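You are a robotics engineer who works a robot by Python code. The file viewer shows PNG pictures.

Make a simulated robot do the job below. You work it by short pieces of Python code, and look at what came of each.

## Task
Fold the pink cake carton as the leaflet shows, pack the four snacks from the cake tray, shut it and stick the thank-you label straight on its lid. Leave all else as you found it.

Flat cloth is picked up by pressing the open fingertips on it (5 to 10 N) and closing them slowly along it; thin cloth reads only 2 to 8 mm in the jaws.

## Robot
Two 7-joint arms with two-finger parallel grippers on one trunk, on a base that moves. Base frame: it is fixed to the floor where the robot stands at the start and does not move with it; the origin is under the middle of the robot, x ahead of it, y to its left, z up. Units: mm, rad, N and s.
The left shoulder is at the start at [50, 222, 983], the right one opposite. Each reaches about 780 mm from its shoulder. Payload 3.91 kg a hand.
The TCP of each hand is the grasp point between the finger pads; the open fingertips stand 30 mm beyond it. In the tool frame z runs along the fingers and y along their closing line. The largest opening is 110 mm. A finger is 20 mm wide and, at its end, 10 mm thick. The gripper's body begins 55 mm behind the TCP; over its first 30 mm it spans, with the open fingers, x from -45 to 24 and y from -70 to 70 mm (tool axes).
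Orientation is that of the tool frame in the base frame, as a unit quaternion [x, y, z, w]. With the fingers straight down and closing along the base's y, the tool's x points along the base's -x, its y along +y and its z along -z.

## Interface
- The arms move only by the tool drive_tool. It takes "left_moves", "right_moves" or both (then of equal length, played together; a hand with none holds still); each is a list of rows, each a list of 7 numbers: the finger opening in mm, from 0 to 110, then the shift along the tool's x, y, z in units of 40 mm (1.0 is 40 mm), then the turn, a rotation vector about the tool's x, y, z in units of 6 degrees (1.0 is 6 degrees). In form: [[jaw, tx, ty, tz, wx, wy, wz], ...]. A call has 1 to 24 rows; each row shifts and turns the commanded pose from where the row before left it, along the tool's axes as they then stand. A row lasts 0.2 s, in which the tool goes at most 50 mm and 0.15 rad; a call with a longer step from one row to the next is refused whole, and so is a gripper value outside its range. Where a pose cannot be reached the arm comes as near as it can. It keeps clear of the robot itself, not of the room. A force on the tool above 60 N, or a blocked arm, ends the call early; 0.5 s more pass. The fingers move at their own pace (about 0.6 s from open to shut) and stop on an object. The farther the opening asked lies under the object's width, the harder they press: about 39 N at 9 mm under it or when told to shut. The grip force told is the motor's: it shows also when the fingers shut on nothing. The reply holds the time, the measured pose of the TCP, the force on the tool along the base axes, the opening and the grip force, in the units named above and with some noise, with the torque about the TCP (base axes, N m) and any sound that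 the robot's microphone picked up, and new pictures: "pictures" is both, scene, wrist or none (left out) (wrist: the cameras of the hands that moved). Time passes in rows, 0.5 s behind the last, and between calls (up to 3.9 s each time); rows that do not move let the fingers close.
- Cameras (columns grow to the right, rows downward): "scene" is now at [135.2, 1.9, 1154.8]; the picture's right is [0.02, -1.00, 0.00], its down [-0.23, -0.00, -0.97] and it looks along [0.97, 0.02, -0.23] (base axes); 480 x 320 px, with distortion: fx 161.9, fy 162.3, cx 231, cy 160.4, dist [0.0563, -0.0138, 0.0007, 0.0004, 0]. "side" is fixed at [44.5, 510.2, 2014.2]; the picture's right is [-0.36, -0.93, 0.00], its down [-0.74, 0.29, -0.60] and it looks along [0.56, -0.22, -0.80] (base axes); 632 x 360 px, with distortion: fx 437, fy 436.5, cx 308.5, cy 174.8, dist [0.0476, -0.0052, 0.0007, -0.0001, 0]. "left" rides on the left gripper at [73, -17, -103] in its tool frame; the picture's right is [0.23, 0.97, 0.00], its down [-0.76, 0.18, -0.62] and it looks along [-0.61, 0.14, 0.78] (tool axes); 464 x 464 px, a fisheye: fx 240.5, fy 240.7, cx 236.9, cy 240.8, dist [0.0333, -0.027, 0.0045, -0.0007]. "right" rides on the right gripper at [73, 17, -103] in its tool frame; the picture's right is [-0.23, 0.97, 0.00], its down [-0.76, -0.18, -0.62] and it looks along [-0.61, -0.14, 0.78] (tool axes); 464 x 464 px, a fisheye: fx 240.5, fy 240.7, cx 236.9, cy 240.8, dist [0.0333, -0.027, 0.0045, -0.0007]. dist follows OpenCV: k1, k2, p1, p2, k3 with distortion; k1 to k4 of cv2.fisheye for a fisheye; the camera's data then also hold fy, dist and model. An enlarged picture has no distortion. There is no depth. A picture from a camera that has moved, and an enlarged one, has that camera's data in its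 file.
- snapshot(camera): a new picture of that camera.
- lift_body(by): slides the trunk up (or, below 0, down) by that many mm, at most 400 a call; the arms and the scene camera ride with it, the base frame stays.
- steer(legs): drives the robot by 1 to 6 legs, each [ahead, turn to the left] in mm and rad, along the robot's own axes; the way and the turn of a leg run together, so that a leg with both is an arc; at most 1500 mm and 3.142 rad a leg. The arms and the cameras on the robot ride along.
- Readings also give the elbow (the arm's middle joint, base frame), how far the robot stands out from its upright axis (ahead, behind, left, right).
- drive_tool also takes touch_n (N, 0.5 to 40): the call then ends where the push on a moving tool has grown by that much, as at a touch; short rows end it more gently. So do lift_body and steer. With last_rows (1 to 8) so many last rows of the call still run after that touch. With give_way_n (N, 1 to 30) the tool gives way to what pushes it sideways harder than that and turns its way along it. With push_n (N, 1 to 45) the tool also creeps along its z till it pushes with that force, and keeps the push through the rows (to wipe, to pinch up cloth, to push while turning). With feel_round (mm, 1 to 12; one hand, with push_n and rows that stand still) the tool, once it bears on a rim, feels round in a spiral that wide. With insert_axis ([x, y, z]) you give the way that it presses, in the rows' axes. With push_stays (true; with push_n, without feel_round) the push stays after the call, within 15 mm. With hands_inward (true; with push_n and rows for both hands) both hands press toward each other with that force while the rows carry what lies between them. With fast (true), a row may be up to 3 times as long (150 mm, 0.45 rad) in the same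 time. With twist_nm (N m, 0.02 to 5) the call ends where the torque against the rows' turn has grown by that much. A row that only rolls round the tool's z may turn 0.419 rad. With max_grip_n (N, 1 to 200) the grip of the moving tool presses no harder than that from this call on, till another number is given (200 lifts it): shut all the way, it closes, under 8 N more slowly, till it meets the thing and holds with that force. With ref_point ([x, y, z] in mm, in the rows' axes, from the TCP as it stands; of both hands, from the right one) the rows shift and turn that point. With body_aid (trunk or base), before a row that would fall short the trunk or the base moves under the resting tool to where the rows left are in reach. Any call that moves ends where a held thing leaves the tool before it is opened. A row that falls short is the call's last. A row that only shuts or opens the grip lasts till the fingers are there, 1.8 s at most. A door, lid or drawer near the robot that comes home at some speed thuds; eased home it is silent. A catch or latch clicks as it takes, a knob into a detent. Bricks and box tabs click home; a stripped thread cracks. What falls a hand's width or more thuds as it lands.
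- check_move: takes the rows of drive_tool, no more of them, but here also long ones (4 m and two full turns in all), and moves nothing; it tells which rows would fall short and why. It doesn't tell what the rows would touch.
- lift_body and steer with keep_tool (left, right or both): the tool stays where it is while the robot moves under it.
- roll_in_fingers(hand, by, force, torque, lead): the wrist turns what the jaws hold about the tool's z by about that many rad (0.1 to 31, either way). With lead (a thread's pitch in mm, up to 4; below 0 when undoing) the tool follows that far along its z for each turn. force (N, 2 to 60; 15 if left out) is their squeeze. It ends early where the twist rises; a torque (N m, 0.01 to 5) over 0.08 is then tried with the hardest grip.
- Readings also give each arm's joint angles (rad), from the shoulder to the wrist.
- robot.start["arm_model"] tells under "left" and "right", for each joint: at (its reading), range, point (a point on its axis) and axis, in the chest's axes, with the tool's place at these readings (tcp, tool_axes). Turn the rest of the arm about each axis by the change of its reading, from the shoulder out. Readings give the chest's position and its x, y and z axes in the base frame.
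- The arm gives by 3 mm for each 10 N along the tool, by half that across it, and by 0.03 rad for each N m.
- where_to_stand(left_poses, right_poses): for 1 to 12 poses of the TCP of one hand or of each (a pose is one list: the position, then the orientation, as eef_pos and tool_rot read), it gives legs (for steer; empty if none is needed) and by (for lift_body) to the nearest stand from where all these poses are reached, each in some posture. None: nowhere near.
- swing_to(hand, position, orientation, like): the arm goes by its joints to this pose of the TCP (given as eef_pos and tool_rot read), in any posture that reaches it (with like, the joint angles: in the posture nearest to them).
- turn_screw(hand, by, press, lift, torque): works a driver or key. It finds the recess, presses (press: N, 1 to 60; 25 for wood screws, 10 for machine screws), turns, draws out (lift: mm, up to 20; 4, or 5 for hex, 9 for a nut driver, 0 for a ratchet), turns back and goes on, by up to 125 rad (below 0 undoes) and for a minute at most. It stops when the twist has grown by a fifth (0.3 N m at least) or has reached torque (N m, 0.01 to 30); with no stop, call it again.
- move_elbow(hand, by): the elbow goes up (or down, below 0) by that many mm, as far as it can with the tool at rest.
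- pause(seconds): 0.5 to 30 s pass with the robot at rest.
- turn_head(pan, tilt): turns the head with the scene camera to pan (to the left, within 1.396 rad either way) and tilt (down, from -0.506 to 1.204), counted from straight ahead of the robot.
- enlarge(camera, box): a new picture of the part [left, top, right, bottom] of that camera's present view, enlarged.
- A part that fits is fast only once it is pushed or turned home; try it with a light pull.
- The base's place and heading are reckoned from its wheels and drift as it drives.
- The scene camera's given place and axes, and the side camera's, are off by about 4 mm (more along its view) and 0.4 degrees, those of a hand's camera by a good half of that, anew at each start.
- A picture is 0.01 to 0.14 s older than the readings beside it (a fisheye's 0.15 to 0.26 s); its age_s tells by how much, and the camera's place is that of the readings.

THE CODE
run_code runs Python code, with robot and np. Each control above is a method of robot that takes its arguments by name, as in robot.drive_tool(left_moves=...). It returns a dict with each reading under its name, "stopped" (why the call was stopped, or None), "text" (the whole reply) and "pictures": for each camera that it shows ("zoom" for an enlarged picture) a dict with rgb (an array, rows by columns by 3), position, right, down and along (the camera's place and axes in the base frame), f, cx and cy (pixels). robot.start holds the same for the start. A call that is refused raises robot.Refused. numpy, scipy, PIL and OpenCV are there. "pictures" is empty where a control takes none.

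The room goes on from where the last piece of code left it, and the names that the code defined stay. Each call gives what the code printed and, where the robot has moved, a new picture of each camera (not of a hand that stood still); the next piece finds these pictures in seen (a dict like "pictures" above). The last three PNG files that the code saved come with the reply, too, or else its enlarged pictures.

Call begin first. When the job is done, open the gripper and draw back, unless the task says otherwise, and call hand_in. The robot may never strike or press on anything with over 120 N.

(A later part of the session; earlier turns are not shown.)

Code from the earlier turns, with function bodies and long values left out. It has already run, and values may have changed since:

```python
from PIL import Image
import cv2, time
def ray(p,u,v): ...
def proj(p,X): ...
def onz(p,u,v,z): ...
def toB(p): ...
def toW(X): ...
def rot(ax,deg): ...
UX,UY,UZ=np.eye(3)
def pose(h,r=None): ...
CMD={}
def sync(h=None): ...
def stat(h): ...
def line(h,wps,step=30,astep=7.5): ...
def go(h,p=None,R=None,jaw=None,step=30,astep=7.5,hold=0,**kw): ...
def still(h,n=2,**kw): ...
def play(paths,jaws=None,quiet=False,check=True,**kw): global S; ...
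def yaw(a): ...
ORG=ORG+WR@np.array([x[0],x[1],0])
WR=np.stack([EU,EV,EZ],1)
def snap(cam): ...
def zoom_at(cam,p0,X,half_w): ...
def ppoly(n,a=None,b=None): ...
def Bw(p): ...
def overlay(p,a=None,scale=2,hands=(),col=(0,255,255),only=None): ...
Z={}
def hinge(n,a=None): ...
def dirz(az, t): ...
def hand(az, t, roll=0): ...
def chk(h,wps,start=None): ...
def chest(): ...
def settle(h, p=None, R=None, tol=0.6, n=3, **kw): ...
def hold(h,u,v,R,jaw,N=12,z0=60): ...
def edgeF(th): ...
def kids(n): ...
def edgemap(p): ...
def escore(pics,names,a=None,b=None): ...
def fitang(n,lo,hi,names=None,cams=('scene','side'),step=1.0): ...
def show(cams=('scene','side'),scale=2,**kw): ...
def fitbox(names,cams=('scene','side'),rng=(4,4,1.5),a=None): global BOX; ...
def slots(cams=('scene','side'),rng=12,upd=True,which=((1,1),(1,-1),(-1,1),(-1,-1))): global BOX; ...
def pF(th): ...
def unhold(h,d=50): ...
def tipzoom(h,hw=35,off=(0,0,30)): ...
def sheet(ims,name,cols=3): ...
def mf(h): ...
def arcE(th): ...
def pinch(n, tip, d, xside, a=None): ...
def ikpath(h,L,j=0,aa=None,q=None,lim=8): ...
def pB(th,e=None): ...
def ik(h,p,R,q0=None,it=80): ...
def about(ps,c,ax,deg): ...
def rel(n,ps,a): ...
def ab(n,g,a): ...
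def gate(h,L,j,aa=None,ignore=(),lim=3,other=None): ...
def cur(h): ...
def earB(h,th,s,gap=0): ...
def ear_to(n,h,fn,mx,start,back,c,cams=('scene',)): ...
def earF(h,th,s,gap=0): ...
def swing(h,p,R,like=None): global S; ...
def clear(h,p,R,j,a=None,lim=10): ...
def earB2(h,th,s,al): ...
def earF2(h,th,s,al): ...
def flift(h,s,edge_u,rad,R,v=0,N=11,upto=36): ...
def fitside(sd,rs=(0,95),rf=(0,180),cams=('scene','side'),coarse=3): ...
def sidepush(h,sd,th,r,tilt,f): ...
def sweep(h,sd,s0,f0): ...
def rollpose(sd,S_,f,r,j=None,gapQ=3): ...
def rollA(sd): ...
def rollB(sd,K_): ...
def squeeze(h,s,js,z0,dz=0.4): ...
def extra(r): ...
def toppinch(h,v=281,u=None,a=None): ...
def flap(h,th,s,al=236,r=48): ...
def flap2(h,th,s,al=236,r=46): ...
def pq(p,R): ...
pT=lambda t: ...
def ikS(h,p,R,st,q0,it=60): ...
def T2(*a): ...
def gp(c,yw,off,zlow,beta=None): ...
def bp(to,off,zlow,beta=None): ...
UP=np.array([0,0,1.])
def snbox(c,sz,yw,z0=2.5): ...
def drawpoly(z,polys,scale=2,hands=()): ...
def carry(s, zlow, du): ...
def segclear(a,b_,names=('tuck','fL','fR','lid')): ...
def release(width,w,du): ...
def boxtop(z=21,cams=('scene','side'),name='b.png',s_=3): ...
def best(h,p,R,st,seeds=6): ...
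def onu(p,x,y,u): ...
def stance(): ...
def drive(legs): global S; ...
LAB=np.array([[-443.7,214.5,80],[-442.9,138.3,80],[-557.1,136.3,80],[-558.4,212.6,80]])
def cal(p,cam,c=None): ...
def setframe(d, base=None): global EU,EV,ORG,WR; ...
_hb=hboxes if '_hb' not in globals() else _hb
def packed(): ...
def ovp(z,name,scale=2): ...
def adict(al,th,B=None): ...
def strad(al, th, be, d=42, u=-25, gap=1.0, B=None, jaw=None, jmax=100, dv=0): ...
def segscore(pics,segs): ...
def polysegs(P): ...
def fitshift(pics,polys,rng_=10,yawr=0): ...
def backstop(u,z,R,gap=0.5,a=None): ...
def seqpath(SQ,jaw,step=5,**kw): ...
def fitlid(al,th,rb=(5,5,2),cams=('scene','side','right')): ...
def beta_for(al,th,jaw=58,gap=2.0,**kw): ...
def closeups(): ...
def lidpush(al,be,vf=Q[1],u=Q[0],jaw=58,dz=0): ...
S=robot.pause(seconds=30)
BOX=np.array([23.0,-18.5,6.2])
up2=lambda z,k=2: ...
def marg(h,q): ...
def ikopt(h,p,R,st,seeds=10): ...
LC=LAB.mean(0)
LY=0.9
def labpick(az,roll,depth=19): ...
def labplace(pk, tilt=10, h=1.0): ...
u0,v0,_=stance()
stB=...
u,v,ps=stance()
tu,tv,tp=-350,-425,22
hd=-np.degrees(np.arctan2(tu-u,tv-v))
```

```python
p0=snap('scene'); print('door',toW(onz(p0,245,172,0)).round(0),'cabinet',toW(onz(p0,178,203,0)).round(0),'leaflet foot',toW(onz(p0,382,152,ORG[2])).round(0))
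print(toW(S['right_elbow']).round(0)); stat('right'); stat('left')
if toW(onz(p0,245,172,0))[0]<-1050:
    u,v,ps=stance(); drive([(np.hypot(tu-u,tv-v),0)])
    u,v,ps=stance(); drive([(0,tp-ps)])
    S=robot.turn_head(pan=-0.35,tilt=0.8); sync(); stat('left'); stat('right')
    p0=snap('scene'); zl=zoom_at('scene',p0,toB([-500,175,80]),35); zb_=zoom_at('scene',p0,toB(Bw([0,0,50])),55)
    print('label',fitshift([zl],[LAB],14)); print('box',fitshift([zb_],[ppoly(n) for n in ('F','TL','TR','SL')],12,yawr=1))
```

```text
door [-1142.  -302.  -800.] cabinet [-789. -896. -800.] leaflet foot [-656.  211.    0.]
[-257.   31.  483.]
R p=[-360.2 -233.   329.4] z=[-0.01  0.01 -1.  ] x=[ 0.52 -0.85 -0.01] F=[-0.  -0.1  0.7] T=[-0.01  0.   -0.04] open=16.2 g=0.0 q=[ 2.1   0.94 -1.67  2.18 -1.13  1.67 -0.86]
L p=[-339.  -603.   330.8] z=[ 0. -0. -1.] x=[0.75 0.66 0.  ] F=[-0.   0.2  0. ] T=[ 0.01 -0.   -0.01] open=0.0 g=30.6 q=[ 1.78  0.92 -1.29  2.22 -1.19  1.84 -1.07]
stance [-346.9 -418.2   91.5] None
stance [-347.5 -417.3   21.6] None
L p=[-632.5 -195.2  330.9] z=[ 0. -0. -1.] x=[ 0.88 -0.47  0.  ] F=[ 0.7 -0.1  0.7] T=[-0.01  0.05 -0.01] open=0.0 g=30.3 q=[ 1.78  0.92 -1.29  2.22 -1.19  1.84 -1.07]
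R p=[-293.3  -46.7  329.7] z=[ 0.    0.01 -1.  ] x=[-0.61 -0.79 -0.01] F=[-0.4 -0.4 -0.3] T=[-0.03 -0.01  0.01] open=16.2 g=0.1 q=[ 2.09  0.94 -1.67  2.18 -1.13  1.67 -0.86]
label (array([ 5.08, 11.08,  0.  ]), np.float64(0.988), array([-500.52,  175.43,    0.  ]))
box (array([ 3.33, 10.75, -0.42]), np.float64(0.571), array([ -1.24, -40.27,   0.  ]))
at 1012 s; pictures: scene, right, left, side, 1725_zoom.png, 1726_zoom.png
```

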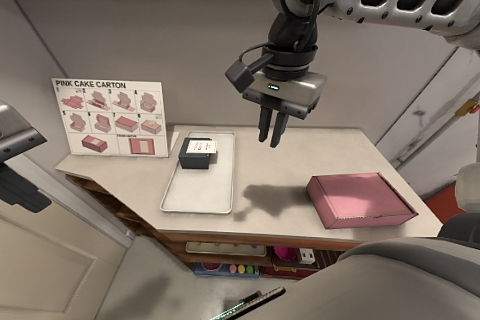

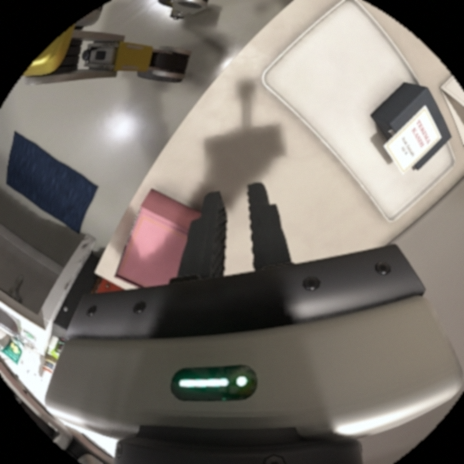

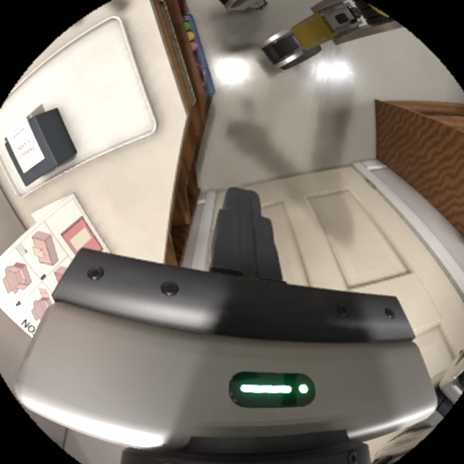

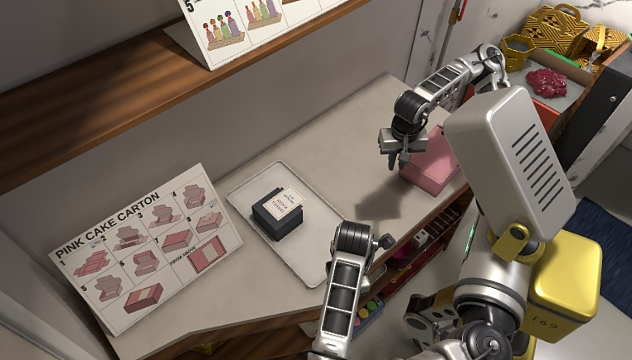

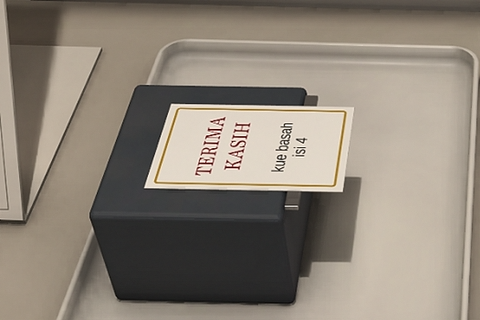

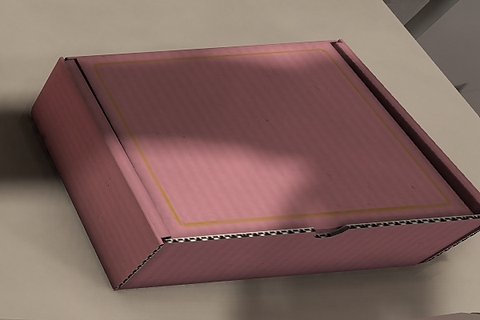

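```python
setframe([3.8,10.5,-0.15]); sync()
S=robot.lift_body(by=-60); extra(S); sync(); print(toW(S['chest position']).round(0)); stat('left')
pk=labpick(90,90,18)
w=[(np.array([-300,70,250.]),hand(70,60,10)),(np.array([-330,140,190.]),hand(85,25,55)),(pk[0]+[70,0,60],pk[1]),(pk[0]+[55,0,0],pk[1])]
print(chk('right',w+[pk]))
L=line('right',w); gate('right',L,20,other=cur('left'))
play({'right':line('right',w[:3])},{'right':20}); print('elbow',toW(S['right_elbow']).round(0),'chest',toW(S['chest position']).round(0))
```

```text
[-350. -430.  333.]
L p=[-635.7 -207.5  270.7] z=[ 0. -0. -1.] x=[ 0.88 -0.47  0.  ] F=[0.6 1.1 0. ] T=[-0.01 -0.02  0.  ] open=0.0 g=30.0 q=[ 1.77  0.92 -1.29  2.22 -1.19  1.84 -1.07]
every row is in reach
clear {'hand': (192.6, 'cam', 'cam', 0)}
R p=[-360.6  176.   138.8] z=[-1.   -0.02  0.  ] x=[-0.02  1.   -0.01] F=[-1.1  0.1 -0.4] T=[-0.02 -0.    0.04] open=20.1 g=0.2 q=[ 1.1   0.88 -1.45  1.12  0.08  1.   -0.42]
elbow [-28. -50. 244.] chest [-350. -430.  331.]
at 1019 s; pictures: scene, right, left, side
```

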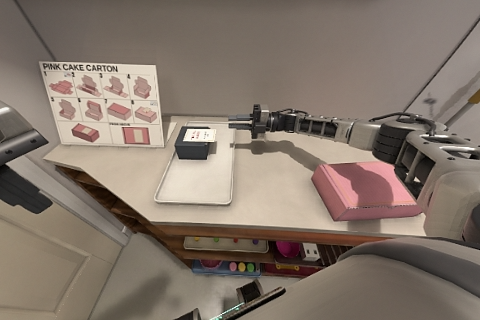

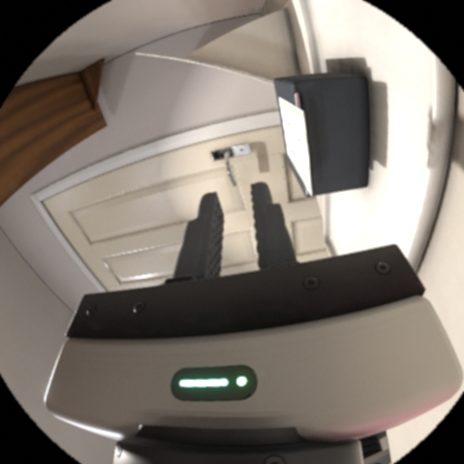

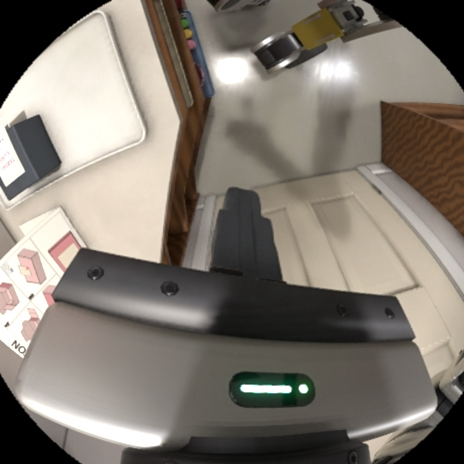

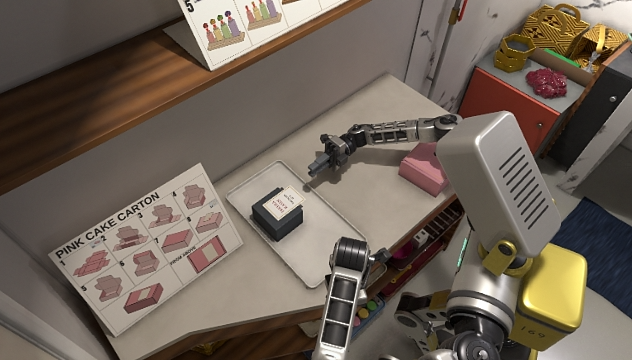

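```python
go('right',pk[0]+[50,0,0],pk[1],step=20); settle('right',pk[0]+[38,0,0],pk[1],n=2); print('elbow',toW(S['right_elbow']).round(0))
def ovl(z,polys,hands=(),scale=2):
    im=overlay(z,scale=scale,only=['floor'],hands=hands)
    for P in polys: cv2.polylines(im,[np.round(((proj(z,ORG+P@WR.T)+0.5)*scale-0.5)*8).astype(np.int32)],True,(0,255,0),1,cv2.LINE_AA,3)
    return im
zr=zoom_at('right',snap('right'),toB([-445,180,80]),70)
zc=zoom_at('scene',snap('scene'),toB([-450,175,80]),34)
zs=zoom_at('side',snap('side'),toB([-460,175,80]),45)
Image.fromarray(ovl(zr,[LAB],[('right',*cur('right'))])).save('a.png'); Image.fromarray(ovl(zc,[LAB],[('right',*cur('right'))],2.5)).save('b.png'); Image.fromarray(ovl(zs,[LAB],[('right',*cur('right'))])).save('c.png')
```

```text
R p=[-380.   175.9   79.6] z=[-1.   -0.02  0.  ] x=[-0.02  1.   -0.  ] F=[-0.5 -0.  -0.4] T=[-0.02 -0.02  0.02] open=20.1 g=0.1 q=[ 1.    0.73 -1.43  0.92  0.08  1.07 -0.52]
R p=[-392.7  175.4   81. ] z=[-1.   -0.01 -0.01] x=[-0.01  1.   -0.  ] F=[-0.2  0.2  0.6] T=[ 0.04 -0.04 -0.02] open=20.1 g=0.2 q=[ 1.01  0.72 -1.43  0.94  0.07  1.02 -0.51]
elbow [-69. -47. 209.]
at 1022 s; pictures: scene, right, side, a.png, b.png, c.png
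```

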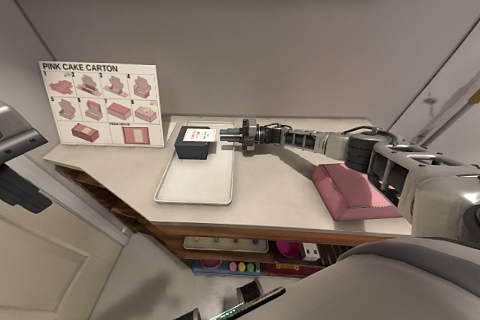

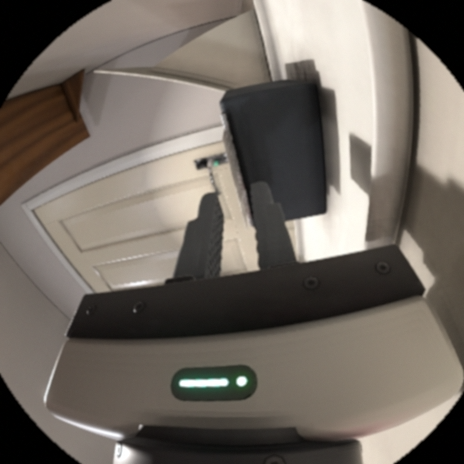

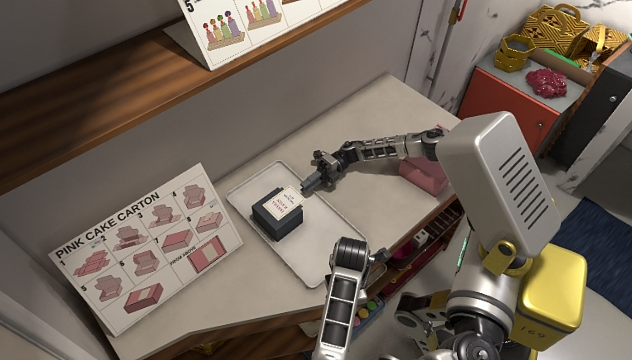

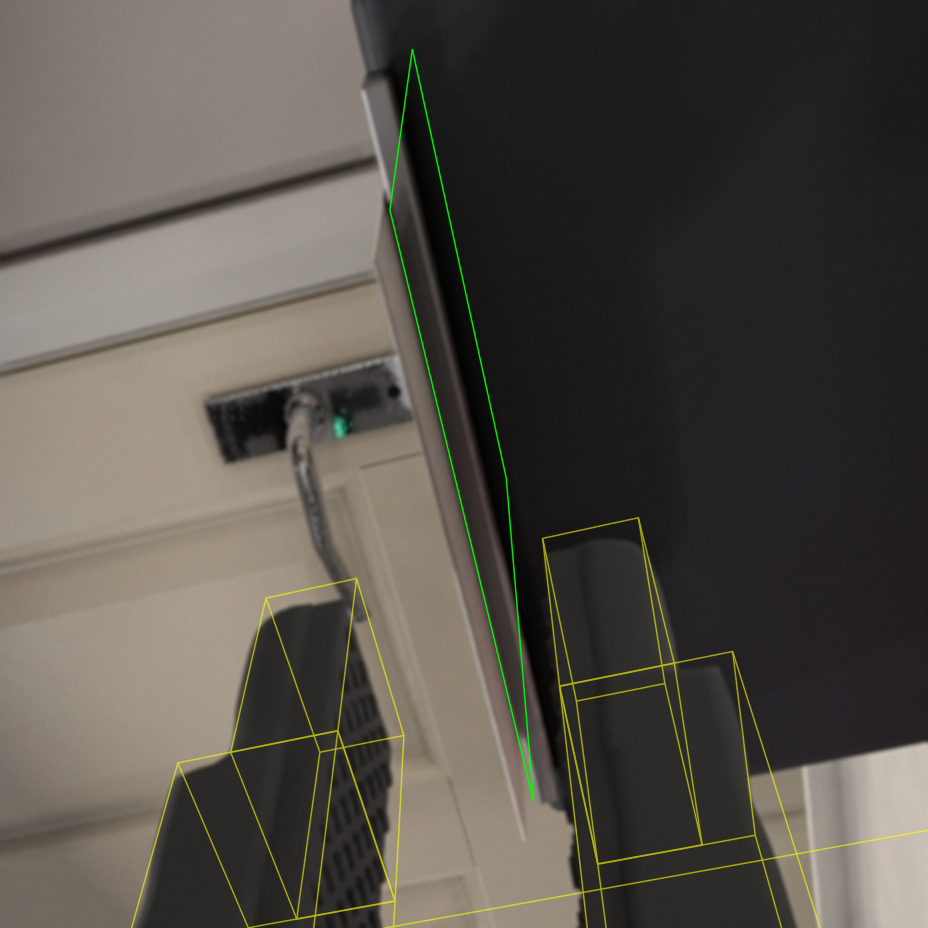

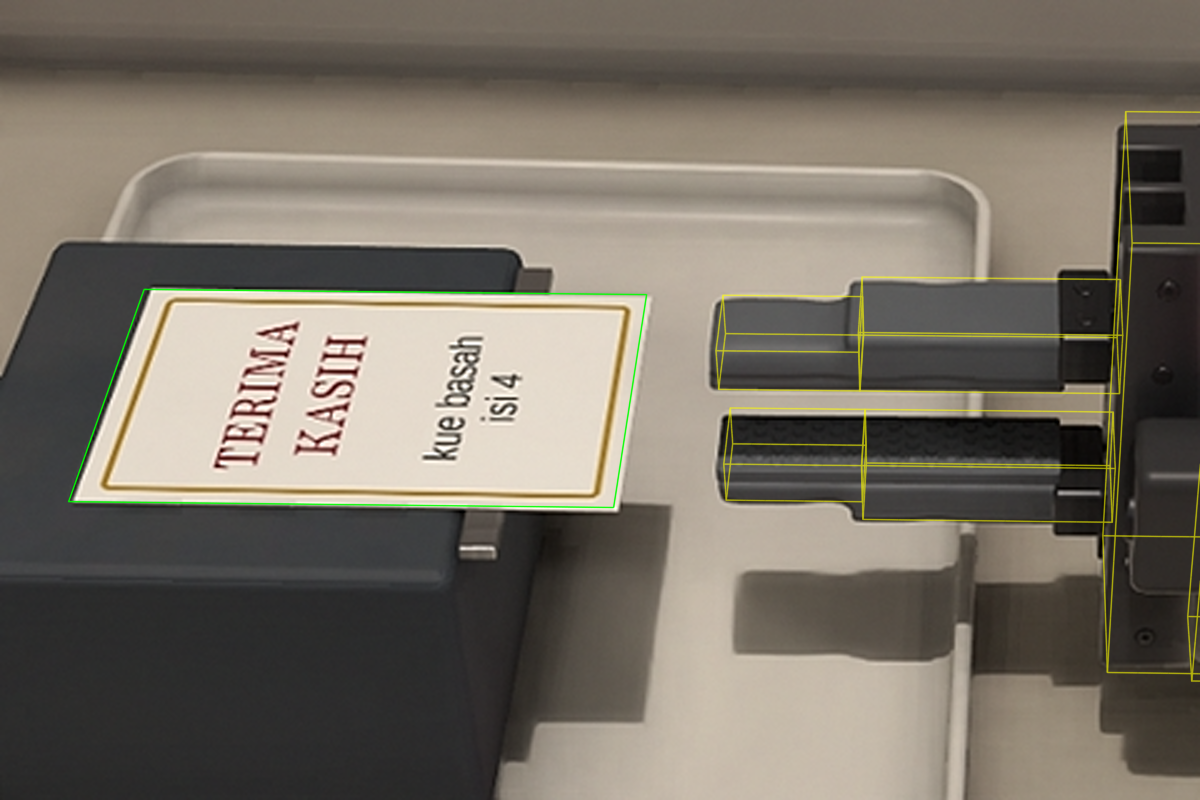

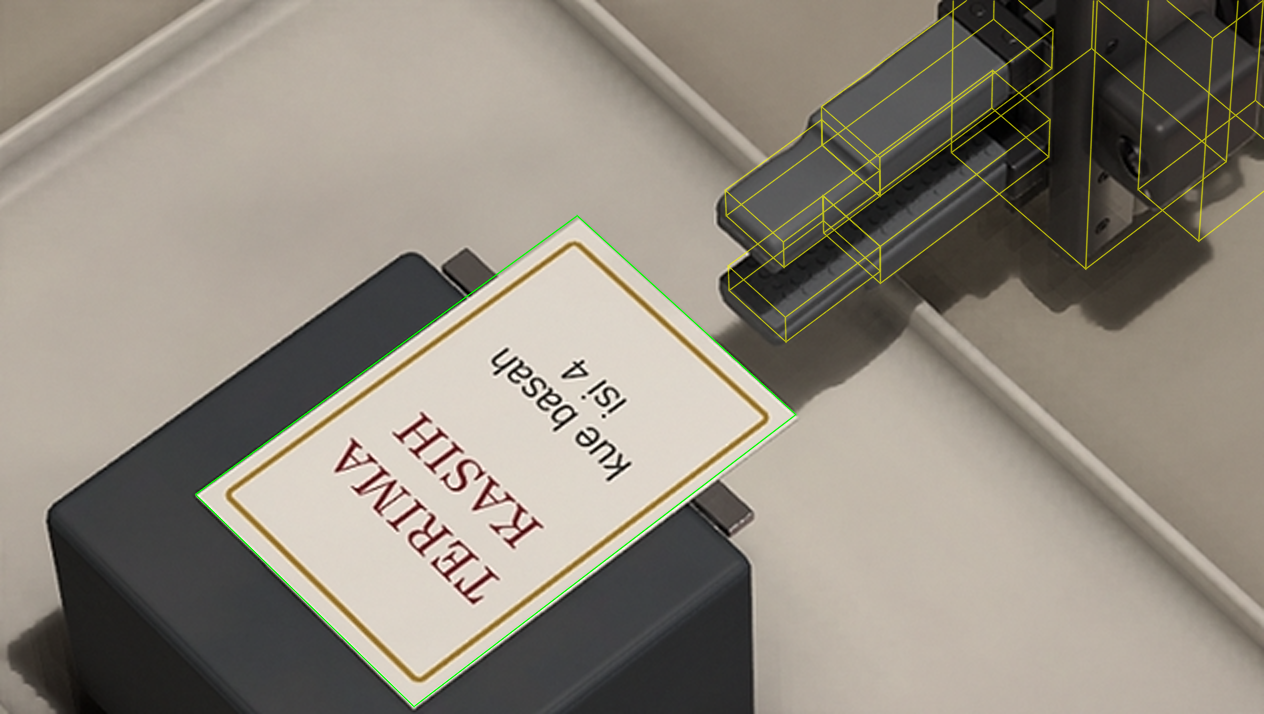

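```python
p,R=pose('right')
def tolocal(z,x,y,zt,sc=2):
    o,d=ray(z,(x+.5)/sc-.5,(y+.5)/sc-.5); o=R.T@(toW(o)-p); d=R.T@(d@WR); return (o+d*(zt-o[2])/d[2]).round(1)
print('label end corners in tool frame',tolocal(zr,375,262,48),tolocal(zr,525,840,48))
print('pad edges at tip',tolocal(zr,343,601,30),tolocal(zr,548,550,30))
print(T2((zr,375,262),(zs,578,216)),T2((zr,525,840),(zs,797,417)))
```

```text
label end corners in tool frame [35.6 -1.8 48. ] [-41.1  -1.3  48. ]
pad edges at tip [  7.7 -12.1  30. ] [ 8.5 10.3 30. ]
(array([-445.2,  210.7,   83.5]), [1.3, 1.3]) (array([-443.2,  134.3,   82.6]), [2.1, 2.1])
at 1022 s; pictures: none, as the robot has not moved
```

```python
sync(); p,R=CMD['right']
tgt=p+R[:,2]*36+UP*0.6-pk[1][:,0]*0.8
go('right',tgt,pk[1],step=3,touch_n=4); print(S['stopped'])
still('right',3,quiet=True)
zr=zoom_at('right',snap('right'),toB([-452,180,80]),55)
zc=zoom_at('scene',snap('scene'),toB([-450,175,80]),30)
Image.fromarray(up2(zr)).save('a.png'); Image.fromarray(up2(zc,2.5)).save('b.png')
```

```text
R p=[-429.2  173.4   80.8] z=[-1.   -0.01 -0.  ] x=[-0.01  1.    0.  ] F=[-0.1  0.7  0. ] T=[-0.01 -0.01  0.01] open=20.1 g=0.1 q=[ 1.02  0.64 -1.42  0.9   0.06  0.98 -0.51]
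None
  >> lFm [ 0.19  0.19 -0.48] | rFm [-0.4  -0.09 -0.05]
at 1025 s; pictures: scene, right, side, a.png, b.png
```

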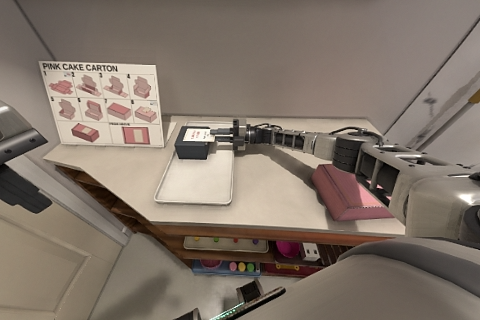

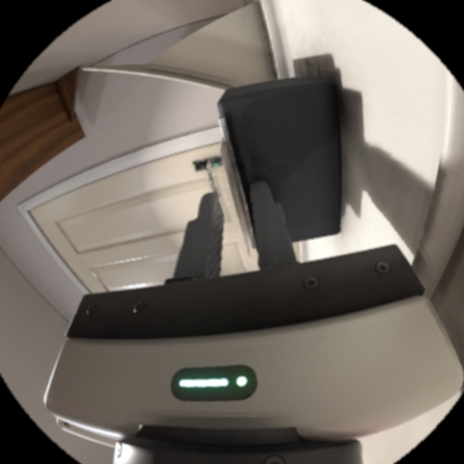

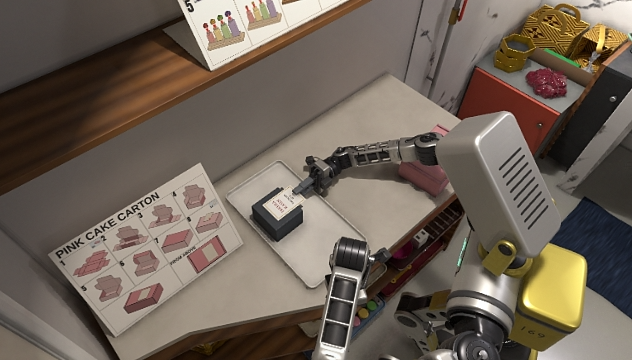

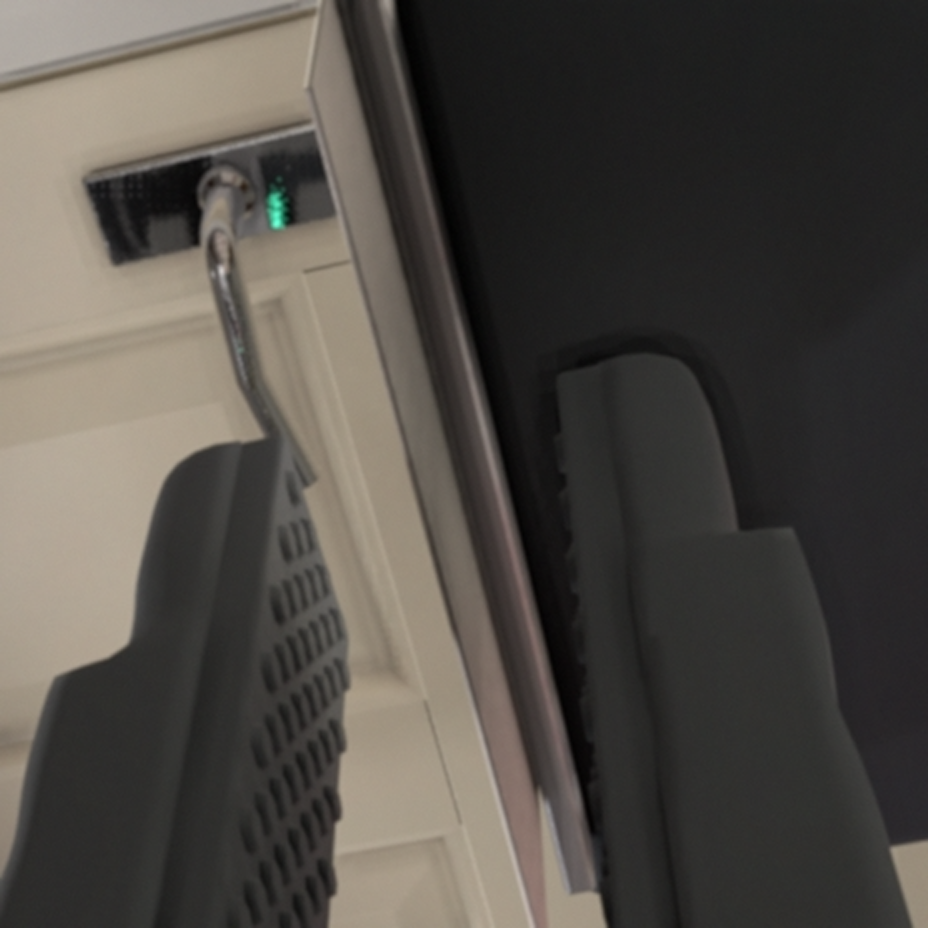

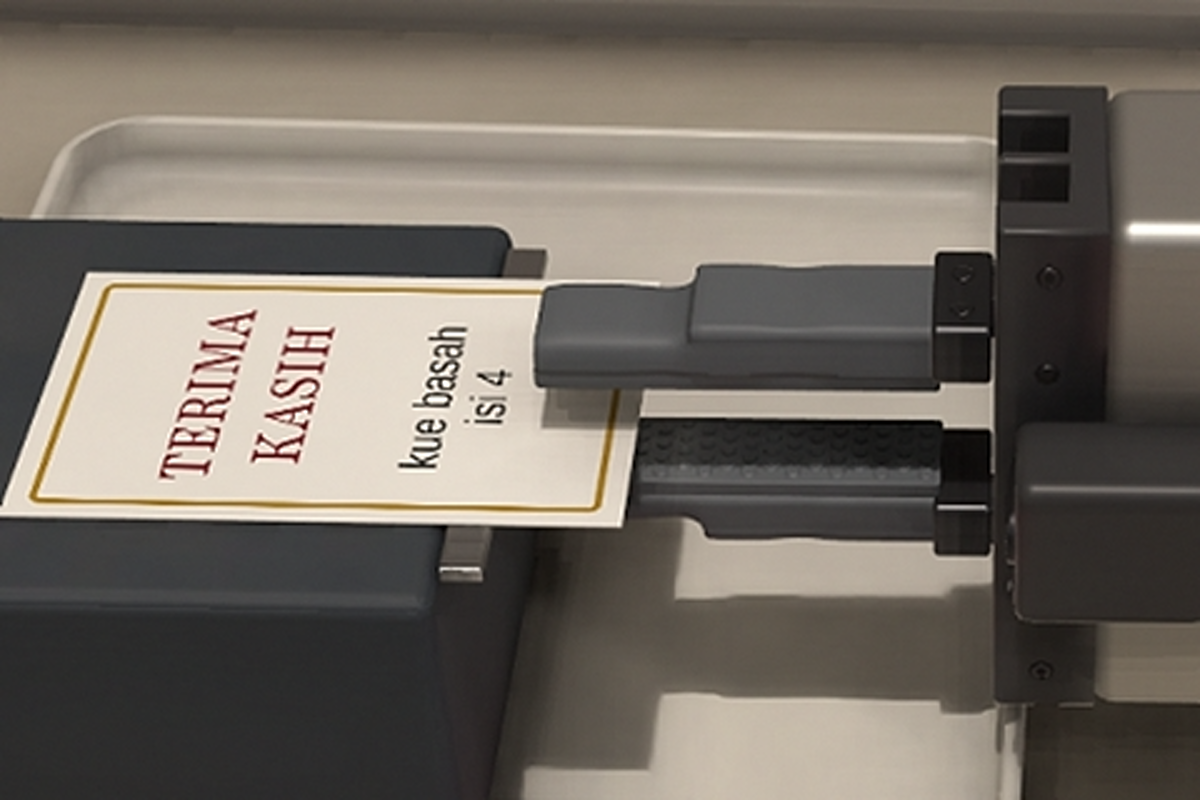

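```python
play({'right':[CMD['right']]*8},{'right':0},max_grip_n=15)
sync(); p,R=CMD['right']; R=pk[1]
zc=zoom_at('scene',snap('scene'),toB([-460,175,80]),34); ims=[up2(zc,1.3)]
for d,h_ in ((2,0.6),(5,1.5),(10,3),(18,5)):
    go('right',p-R[:,2]*d+UP*h_,R,step=1.5,hold=3,quiet=True); f=mf('right'); print(d,f.round(2),S['right_opening'])
    ims.append(up2(zoom_at('scene',snap('scene'),toB([-460,175,80]),34),1.3))
    if np.linalg.norm(f)>6: break
sheet(ims[:4],'a.png',2); Image.fromarray(up2(zoom_at('right',snap('right'),toB([-470,180,80]),90))).save('b.png')
```

```text
>> lFm [-0.07  0.09  0.07] | rFm [-0.01 -0.05  0.09]
R p=[-429.8  173.8   80.6] z=[-1.   -0.01 -0.  ] x=[-0.01  1.    0.  ] F=[0.2 0.3 0.3] T=[0.   0.01 0.01] open=0.0 g=4.4 q=[ 1.02  0.63 -1.42  0.9   0.06  0.98 -0.51]
  >> lFm [ 0.12 -0.01  0.05] | rFm [ 0.5   0.14 -0.16]
2 [ 0.5   0.14 -0.16] 0.0
  >> lFm [ 0.15  0.02 -0.14] | rFm [ 0.02 -0.04 -0.15]
5 [ 0.02 -0.04 -0.15] 0.0
  >> lFm [-0.11 -0.47  0.11] | rFm [ 0.01  0.01 -0.07]
10 [ 0.01  0.01 -0.07] 0.0
  >> lFm [-0.16 -0.03 -0.28] | rFm [-0.25 -0.01 -0.36]
18 [-0.25 -0.01 -0.36] 0.0
at 1038 s; pictures: scene, right, side, a.png, b.png
```

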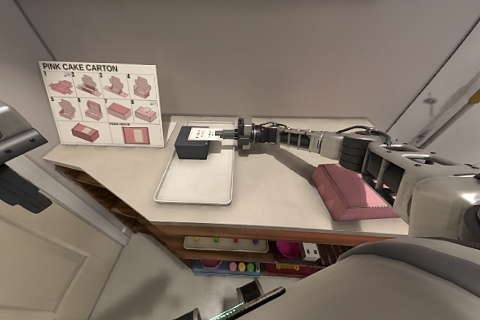

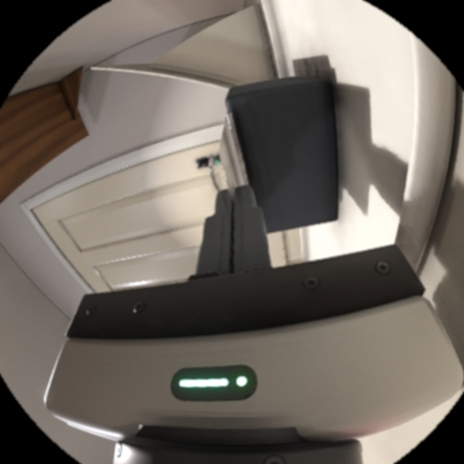

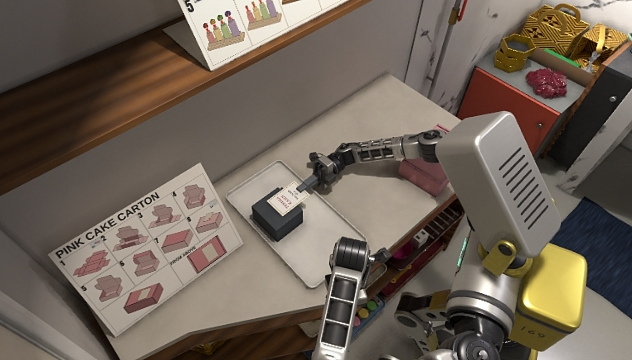

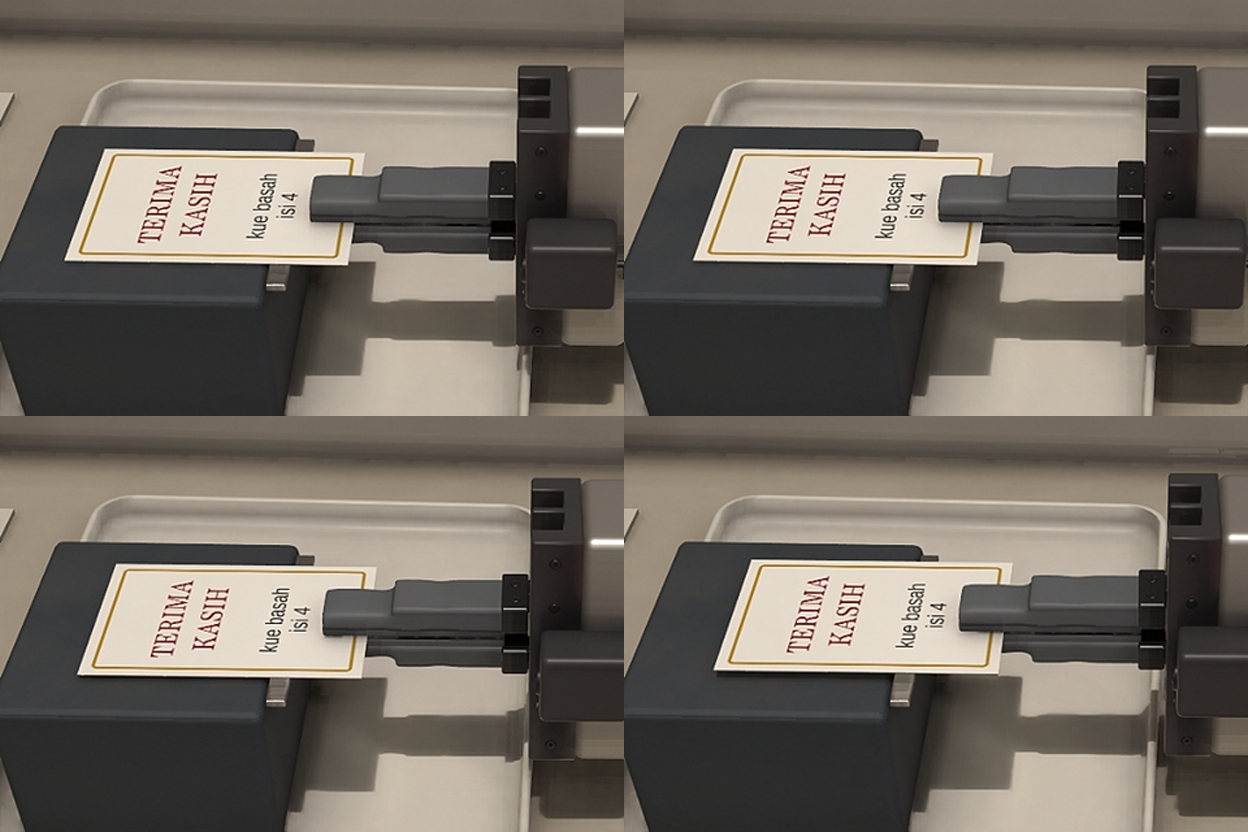

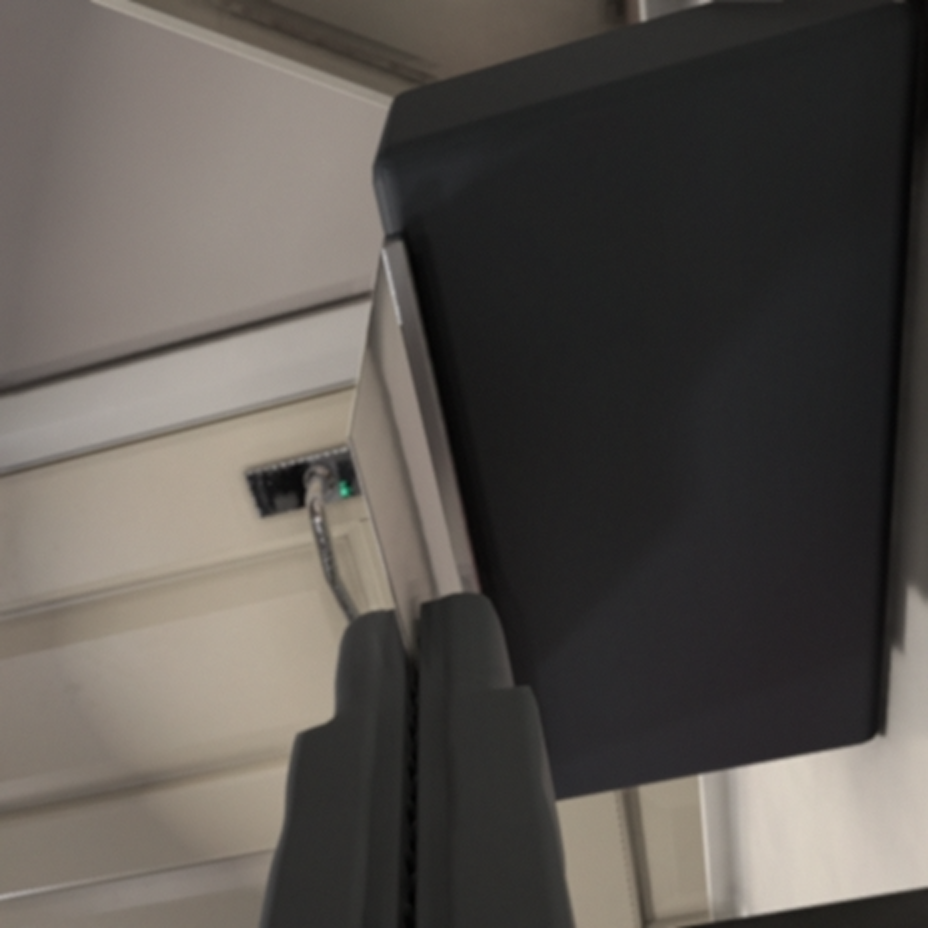

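```python
import inspect
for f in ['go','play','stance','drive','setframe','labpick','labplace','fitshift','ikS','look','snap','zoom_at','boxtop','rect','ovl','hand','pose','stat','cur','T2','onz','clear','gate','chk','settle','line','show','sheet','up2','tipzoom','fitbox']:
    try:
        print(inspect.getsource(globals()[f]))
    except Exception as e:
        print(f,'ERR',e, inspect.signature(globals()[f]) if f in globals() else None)
stat()
```

```text
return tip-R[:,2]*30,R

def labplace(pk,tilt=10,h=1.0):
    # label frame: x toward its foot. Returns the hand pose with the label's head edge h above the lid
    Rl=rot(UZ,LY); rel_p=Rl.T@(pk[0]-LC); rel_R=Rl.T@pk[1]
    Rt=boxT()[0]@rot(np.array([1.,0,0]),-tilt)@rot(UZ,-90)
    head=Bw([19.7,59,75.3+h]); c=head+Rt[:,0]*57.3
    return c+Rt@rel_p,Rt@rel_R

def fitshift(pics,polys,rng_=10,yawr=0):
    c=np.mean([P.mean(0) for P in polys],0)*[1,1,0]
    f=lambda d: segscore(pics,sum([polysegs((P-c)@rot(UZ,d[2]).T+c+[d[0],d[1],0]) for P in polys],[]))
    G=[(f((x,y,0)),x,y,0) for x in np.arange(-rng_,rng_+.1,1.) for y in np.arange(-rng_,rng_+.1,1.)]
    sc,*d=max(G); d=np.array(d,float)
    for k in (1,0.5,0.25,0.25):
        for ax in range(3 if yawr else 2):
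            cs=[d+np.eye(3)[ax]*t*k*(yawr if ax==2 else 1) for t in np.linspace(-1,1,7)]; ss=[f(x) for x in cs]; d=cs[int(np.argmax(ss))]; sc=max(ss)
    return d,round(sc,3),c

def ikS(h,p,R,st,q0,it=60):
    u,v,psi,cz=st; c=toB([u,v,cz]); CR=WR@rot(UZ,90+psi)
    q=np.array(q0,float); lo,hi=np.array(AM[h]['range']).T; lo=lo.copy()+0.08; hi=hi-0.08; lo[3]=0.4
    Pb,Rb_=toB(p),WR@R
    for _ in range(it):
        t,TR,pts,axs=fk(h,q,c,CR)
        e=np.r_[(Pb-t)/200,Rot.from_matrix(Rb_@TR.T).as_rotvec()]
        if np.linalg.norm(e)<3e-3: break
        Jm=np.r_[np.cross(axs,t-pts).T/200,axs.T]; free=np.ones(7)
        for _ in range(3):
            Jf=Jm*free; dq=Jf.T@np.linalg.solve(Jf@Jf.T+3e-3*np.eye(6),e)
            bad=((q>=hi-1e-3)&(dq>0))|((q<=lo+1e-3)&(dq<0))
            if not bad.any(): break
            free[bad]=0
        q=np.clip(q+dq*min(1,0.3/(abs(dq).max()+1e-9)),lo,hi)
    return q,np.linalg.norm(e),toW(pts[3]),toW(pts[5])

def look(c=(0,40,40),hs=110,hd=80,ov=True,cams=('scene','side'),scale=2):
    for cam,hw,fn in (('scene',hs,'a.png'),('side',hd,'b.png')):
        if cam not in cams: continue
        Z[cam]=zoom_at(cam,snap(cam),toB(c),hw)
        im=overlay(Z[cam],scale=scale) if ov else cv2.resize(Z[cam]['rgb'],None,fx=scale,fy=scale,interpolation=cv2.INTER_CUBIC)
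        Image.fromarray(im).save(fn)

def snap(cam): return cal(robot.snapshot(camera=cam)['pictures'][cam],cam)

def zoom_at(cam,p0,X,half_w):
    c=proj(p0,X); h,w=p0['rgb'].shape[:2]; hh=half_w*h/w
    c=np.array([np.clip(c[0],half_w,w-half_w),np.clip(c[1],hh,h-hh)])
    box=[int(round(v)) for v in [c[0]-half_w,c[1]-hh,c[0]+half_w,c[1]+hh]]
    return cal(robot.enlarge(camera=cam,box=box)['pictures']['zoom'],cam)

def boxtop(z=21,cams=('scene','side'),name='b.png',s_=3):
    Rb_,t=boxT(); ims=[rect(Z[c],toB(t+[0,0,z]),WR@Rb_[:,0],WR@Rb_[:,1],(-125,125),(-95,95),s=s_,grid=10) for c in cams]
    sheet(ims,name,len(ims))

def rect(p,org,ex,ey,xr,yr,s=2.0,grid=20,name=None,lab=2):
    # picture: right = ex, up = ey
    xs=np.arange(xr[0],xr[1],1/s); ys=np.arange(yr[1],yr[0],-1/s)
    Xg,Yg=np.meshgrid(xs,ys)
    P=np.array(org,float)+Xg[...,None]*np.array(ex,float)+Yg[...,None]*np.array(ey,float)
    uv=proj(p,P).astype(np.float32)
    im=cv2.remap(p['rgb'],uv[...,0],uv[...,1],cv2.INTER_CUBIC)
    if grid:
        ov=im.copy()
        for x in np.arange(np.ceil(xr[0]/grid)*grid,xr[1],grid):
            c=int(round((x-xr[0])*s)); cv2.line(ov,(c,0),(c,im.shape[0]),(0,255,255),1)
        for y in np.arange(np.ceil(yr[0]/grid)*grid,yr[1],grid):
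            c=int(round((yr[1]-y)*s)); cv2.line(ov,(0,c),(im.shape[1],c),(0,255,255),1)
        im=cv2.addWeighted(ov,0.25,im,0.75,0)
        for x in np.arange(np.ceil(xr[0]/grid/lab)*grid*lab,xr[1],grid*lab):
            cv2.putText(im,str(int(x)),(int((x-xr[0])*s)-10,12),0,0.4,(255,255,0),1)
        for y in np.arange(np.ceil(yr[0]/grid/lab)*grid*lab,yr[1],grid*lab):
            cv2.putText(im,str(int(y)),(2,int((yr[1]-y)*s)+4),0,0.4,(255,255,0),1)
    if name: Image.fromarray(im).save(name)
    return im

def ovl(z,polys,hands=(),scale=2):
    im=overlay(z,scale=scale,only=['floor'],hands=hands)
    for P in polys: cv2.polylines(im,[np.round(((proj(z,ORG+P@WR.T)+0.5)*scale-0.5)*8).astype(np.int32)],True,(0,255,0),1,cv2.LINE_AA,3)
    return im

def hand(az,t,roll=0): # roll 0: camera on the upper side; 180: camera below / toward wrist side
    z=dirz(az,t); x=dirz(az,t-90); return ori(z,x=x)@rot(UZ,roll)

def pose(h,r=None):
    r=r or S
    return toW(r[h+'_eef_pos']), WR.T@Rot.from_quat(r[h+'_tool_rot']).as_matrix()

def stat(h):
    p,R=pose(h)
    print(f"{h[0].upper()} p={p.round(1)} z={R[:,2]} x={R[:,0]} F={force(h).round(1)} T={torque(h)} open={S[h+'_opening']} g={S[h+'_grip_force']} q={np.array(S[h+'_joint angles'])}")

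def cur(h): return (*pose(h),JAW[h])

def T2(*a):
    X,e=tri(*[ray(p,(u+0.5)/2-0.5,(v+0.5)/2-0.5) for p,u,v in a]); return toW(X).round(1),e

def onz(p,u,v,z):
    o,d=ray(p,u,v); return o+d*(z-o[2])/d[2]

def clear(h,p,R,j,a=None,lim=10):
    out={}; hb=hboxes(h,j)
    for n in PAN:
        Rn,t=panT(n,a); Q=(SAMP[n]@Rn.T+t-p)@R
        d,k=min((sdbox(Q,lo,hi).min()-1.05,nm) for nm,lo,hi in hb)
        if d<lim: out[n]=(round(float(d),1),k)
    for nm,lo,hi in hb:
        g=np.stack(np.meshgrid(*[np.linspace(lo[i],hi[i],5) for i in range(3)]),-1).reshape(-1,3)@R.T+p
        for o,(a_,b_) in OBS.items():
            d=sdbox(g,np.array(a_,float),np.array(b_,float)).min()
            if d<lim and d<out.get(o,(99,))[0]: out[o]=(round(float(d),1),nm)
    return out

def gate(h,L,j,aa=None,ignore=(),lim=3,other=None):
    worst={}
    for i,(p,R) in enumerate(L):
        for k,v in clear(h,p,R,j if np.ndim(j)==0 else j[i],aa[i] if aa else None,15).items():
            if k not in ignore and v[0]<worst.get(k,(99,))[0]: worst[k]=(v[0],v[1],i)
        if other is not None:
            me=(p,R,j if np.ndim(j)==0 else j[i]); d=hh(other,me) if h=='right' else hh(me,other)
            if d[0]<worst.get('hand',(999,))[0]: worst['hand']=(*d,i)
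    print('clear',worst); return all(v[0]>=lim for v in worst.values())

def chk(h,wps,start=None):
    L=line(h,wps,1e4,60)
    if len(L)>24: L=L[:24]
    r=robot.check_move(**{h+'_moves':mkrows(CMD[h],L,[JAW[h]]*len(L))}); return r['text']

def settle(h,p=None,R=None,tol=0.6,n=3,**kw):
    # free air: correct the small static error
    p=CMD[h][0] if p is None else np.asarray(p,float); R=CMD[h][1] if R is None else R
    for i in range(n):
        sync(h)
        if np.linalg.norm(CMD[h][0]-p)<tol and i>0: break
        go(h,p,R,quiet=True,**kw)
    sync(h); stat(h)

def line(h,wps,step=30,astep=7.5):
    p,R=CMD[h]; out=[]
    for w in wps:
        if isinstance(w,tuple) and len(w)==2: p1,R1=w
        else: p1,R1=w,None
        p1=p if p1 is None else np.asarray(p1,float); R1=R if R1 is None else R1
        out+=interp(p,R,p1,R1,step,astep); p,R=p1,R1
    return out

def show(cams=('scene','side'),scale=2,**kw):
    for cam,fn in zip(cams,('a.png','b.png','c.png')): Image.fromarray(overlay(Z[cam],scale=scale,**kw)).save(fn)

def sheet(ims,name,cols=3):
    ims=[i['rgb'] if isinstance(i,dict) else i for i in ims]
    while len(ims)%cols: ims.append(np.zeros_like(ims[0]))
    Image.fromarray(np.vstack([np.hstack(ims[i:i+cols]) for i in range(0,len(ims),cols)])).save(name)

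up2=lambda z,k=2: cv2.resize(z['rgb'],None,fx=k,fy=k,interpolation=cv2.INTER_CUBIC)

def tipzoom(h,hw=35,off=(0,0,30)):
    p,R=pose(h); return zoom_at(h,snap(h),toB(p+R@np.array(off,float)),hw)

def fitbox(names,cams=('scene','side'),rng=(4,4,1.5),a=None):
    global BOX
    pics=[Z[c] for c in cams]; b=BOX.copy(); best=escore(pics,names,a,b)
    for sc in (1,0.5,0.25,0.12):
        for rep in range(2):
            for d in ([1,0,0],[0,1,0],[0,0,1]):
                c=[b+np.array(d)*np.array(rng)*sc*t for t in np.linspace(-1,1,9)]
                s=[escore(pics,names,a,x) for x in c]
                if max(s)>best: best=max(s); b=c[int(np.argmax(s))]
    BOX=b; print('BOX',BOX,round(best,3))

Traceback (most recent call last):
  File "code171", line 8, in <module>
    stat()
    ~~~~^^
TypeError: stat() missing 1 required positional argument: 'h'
at 1038 s; pictures: none, as the robot has not moved
```

```python
stat('left');stat('right'); print(stance()); print(BOX, LC, LY, LAB)
```

```text
L p=[-634.5 -207.4  270.2] z=[ 0. -0. -1.] x=[ 0.88 -0.47  0.  ] F=[-1.8 -0.9  0.6] T=[0.01 0.01 0.01] open=0.0 g=30.4 q=[ 1.78  0.92 -1.29  2.22 -1.19  1.84 -1.07]
R p=[-411.8  175.4   85.5] z=[-1.   -0.02 -0.  ] x=[-0.02  1.   -0.  ] F=[-0.3  0.4  0.7] T=[ 0.03  0.04 -0.02] open=0.0 g=4.2 q=[ 1.02  0.68 -1.42  0.93  0.05  1.01 -0.5 ]
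(np.float64(-350.18970584808073), np.float64(-428.7168582961476), np.float64(21.702108217289535))
[ 24.69 -18.5    6.58] [-500.52  175.43   80.  ] 0.9 [[-443.7  214.5   80. ]
 [-442.9  138.3   80. ]
 [-557.1  136.3   80. ]
 [-558.4  212.6   80. ]]
at 1038 s; pictures: none, as the robot has not moved
```

```python
for c,fn in (('scene','a.png'),('side','b.png'),('right','c.png')):
    Z[c]=snap(c); Image.fromarray(up2(Z[c])).save(fn)
```

```text
at 1038 s; pictures: a.png, b.png, c.png
```

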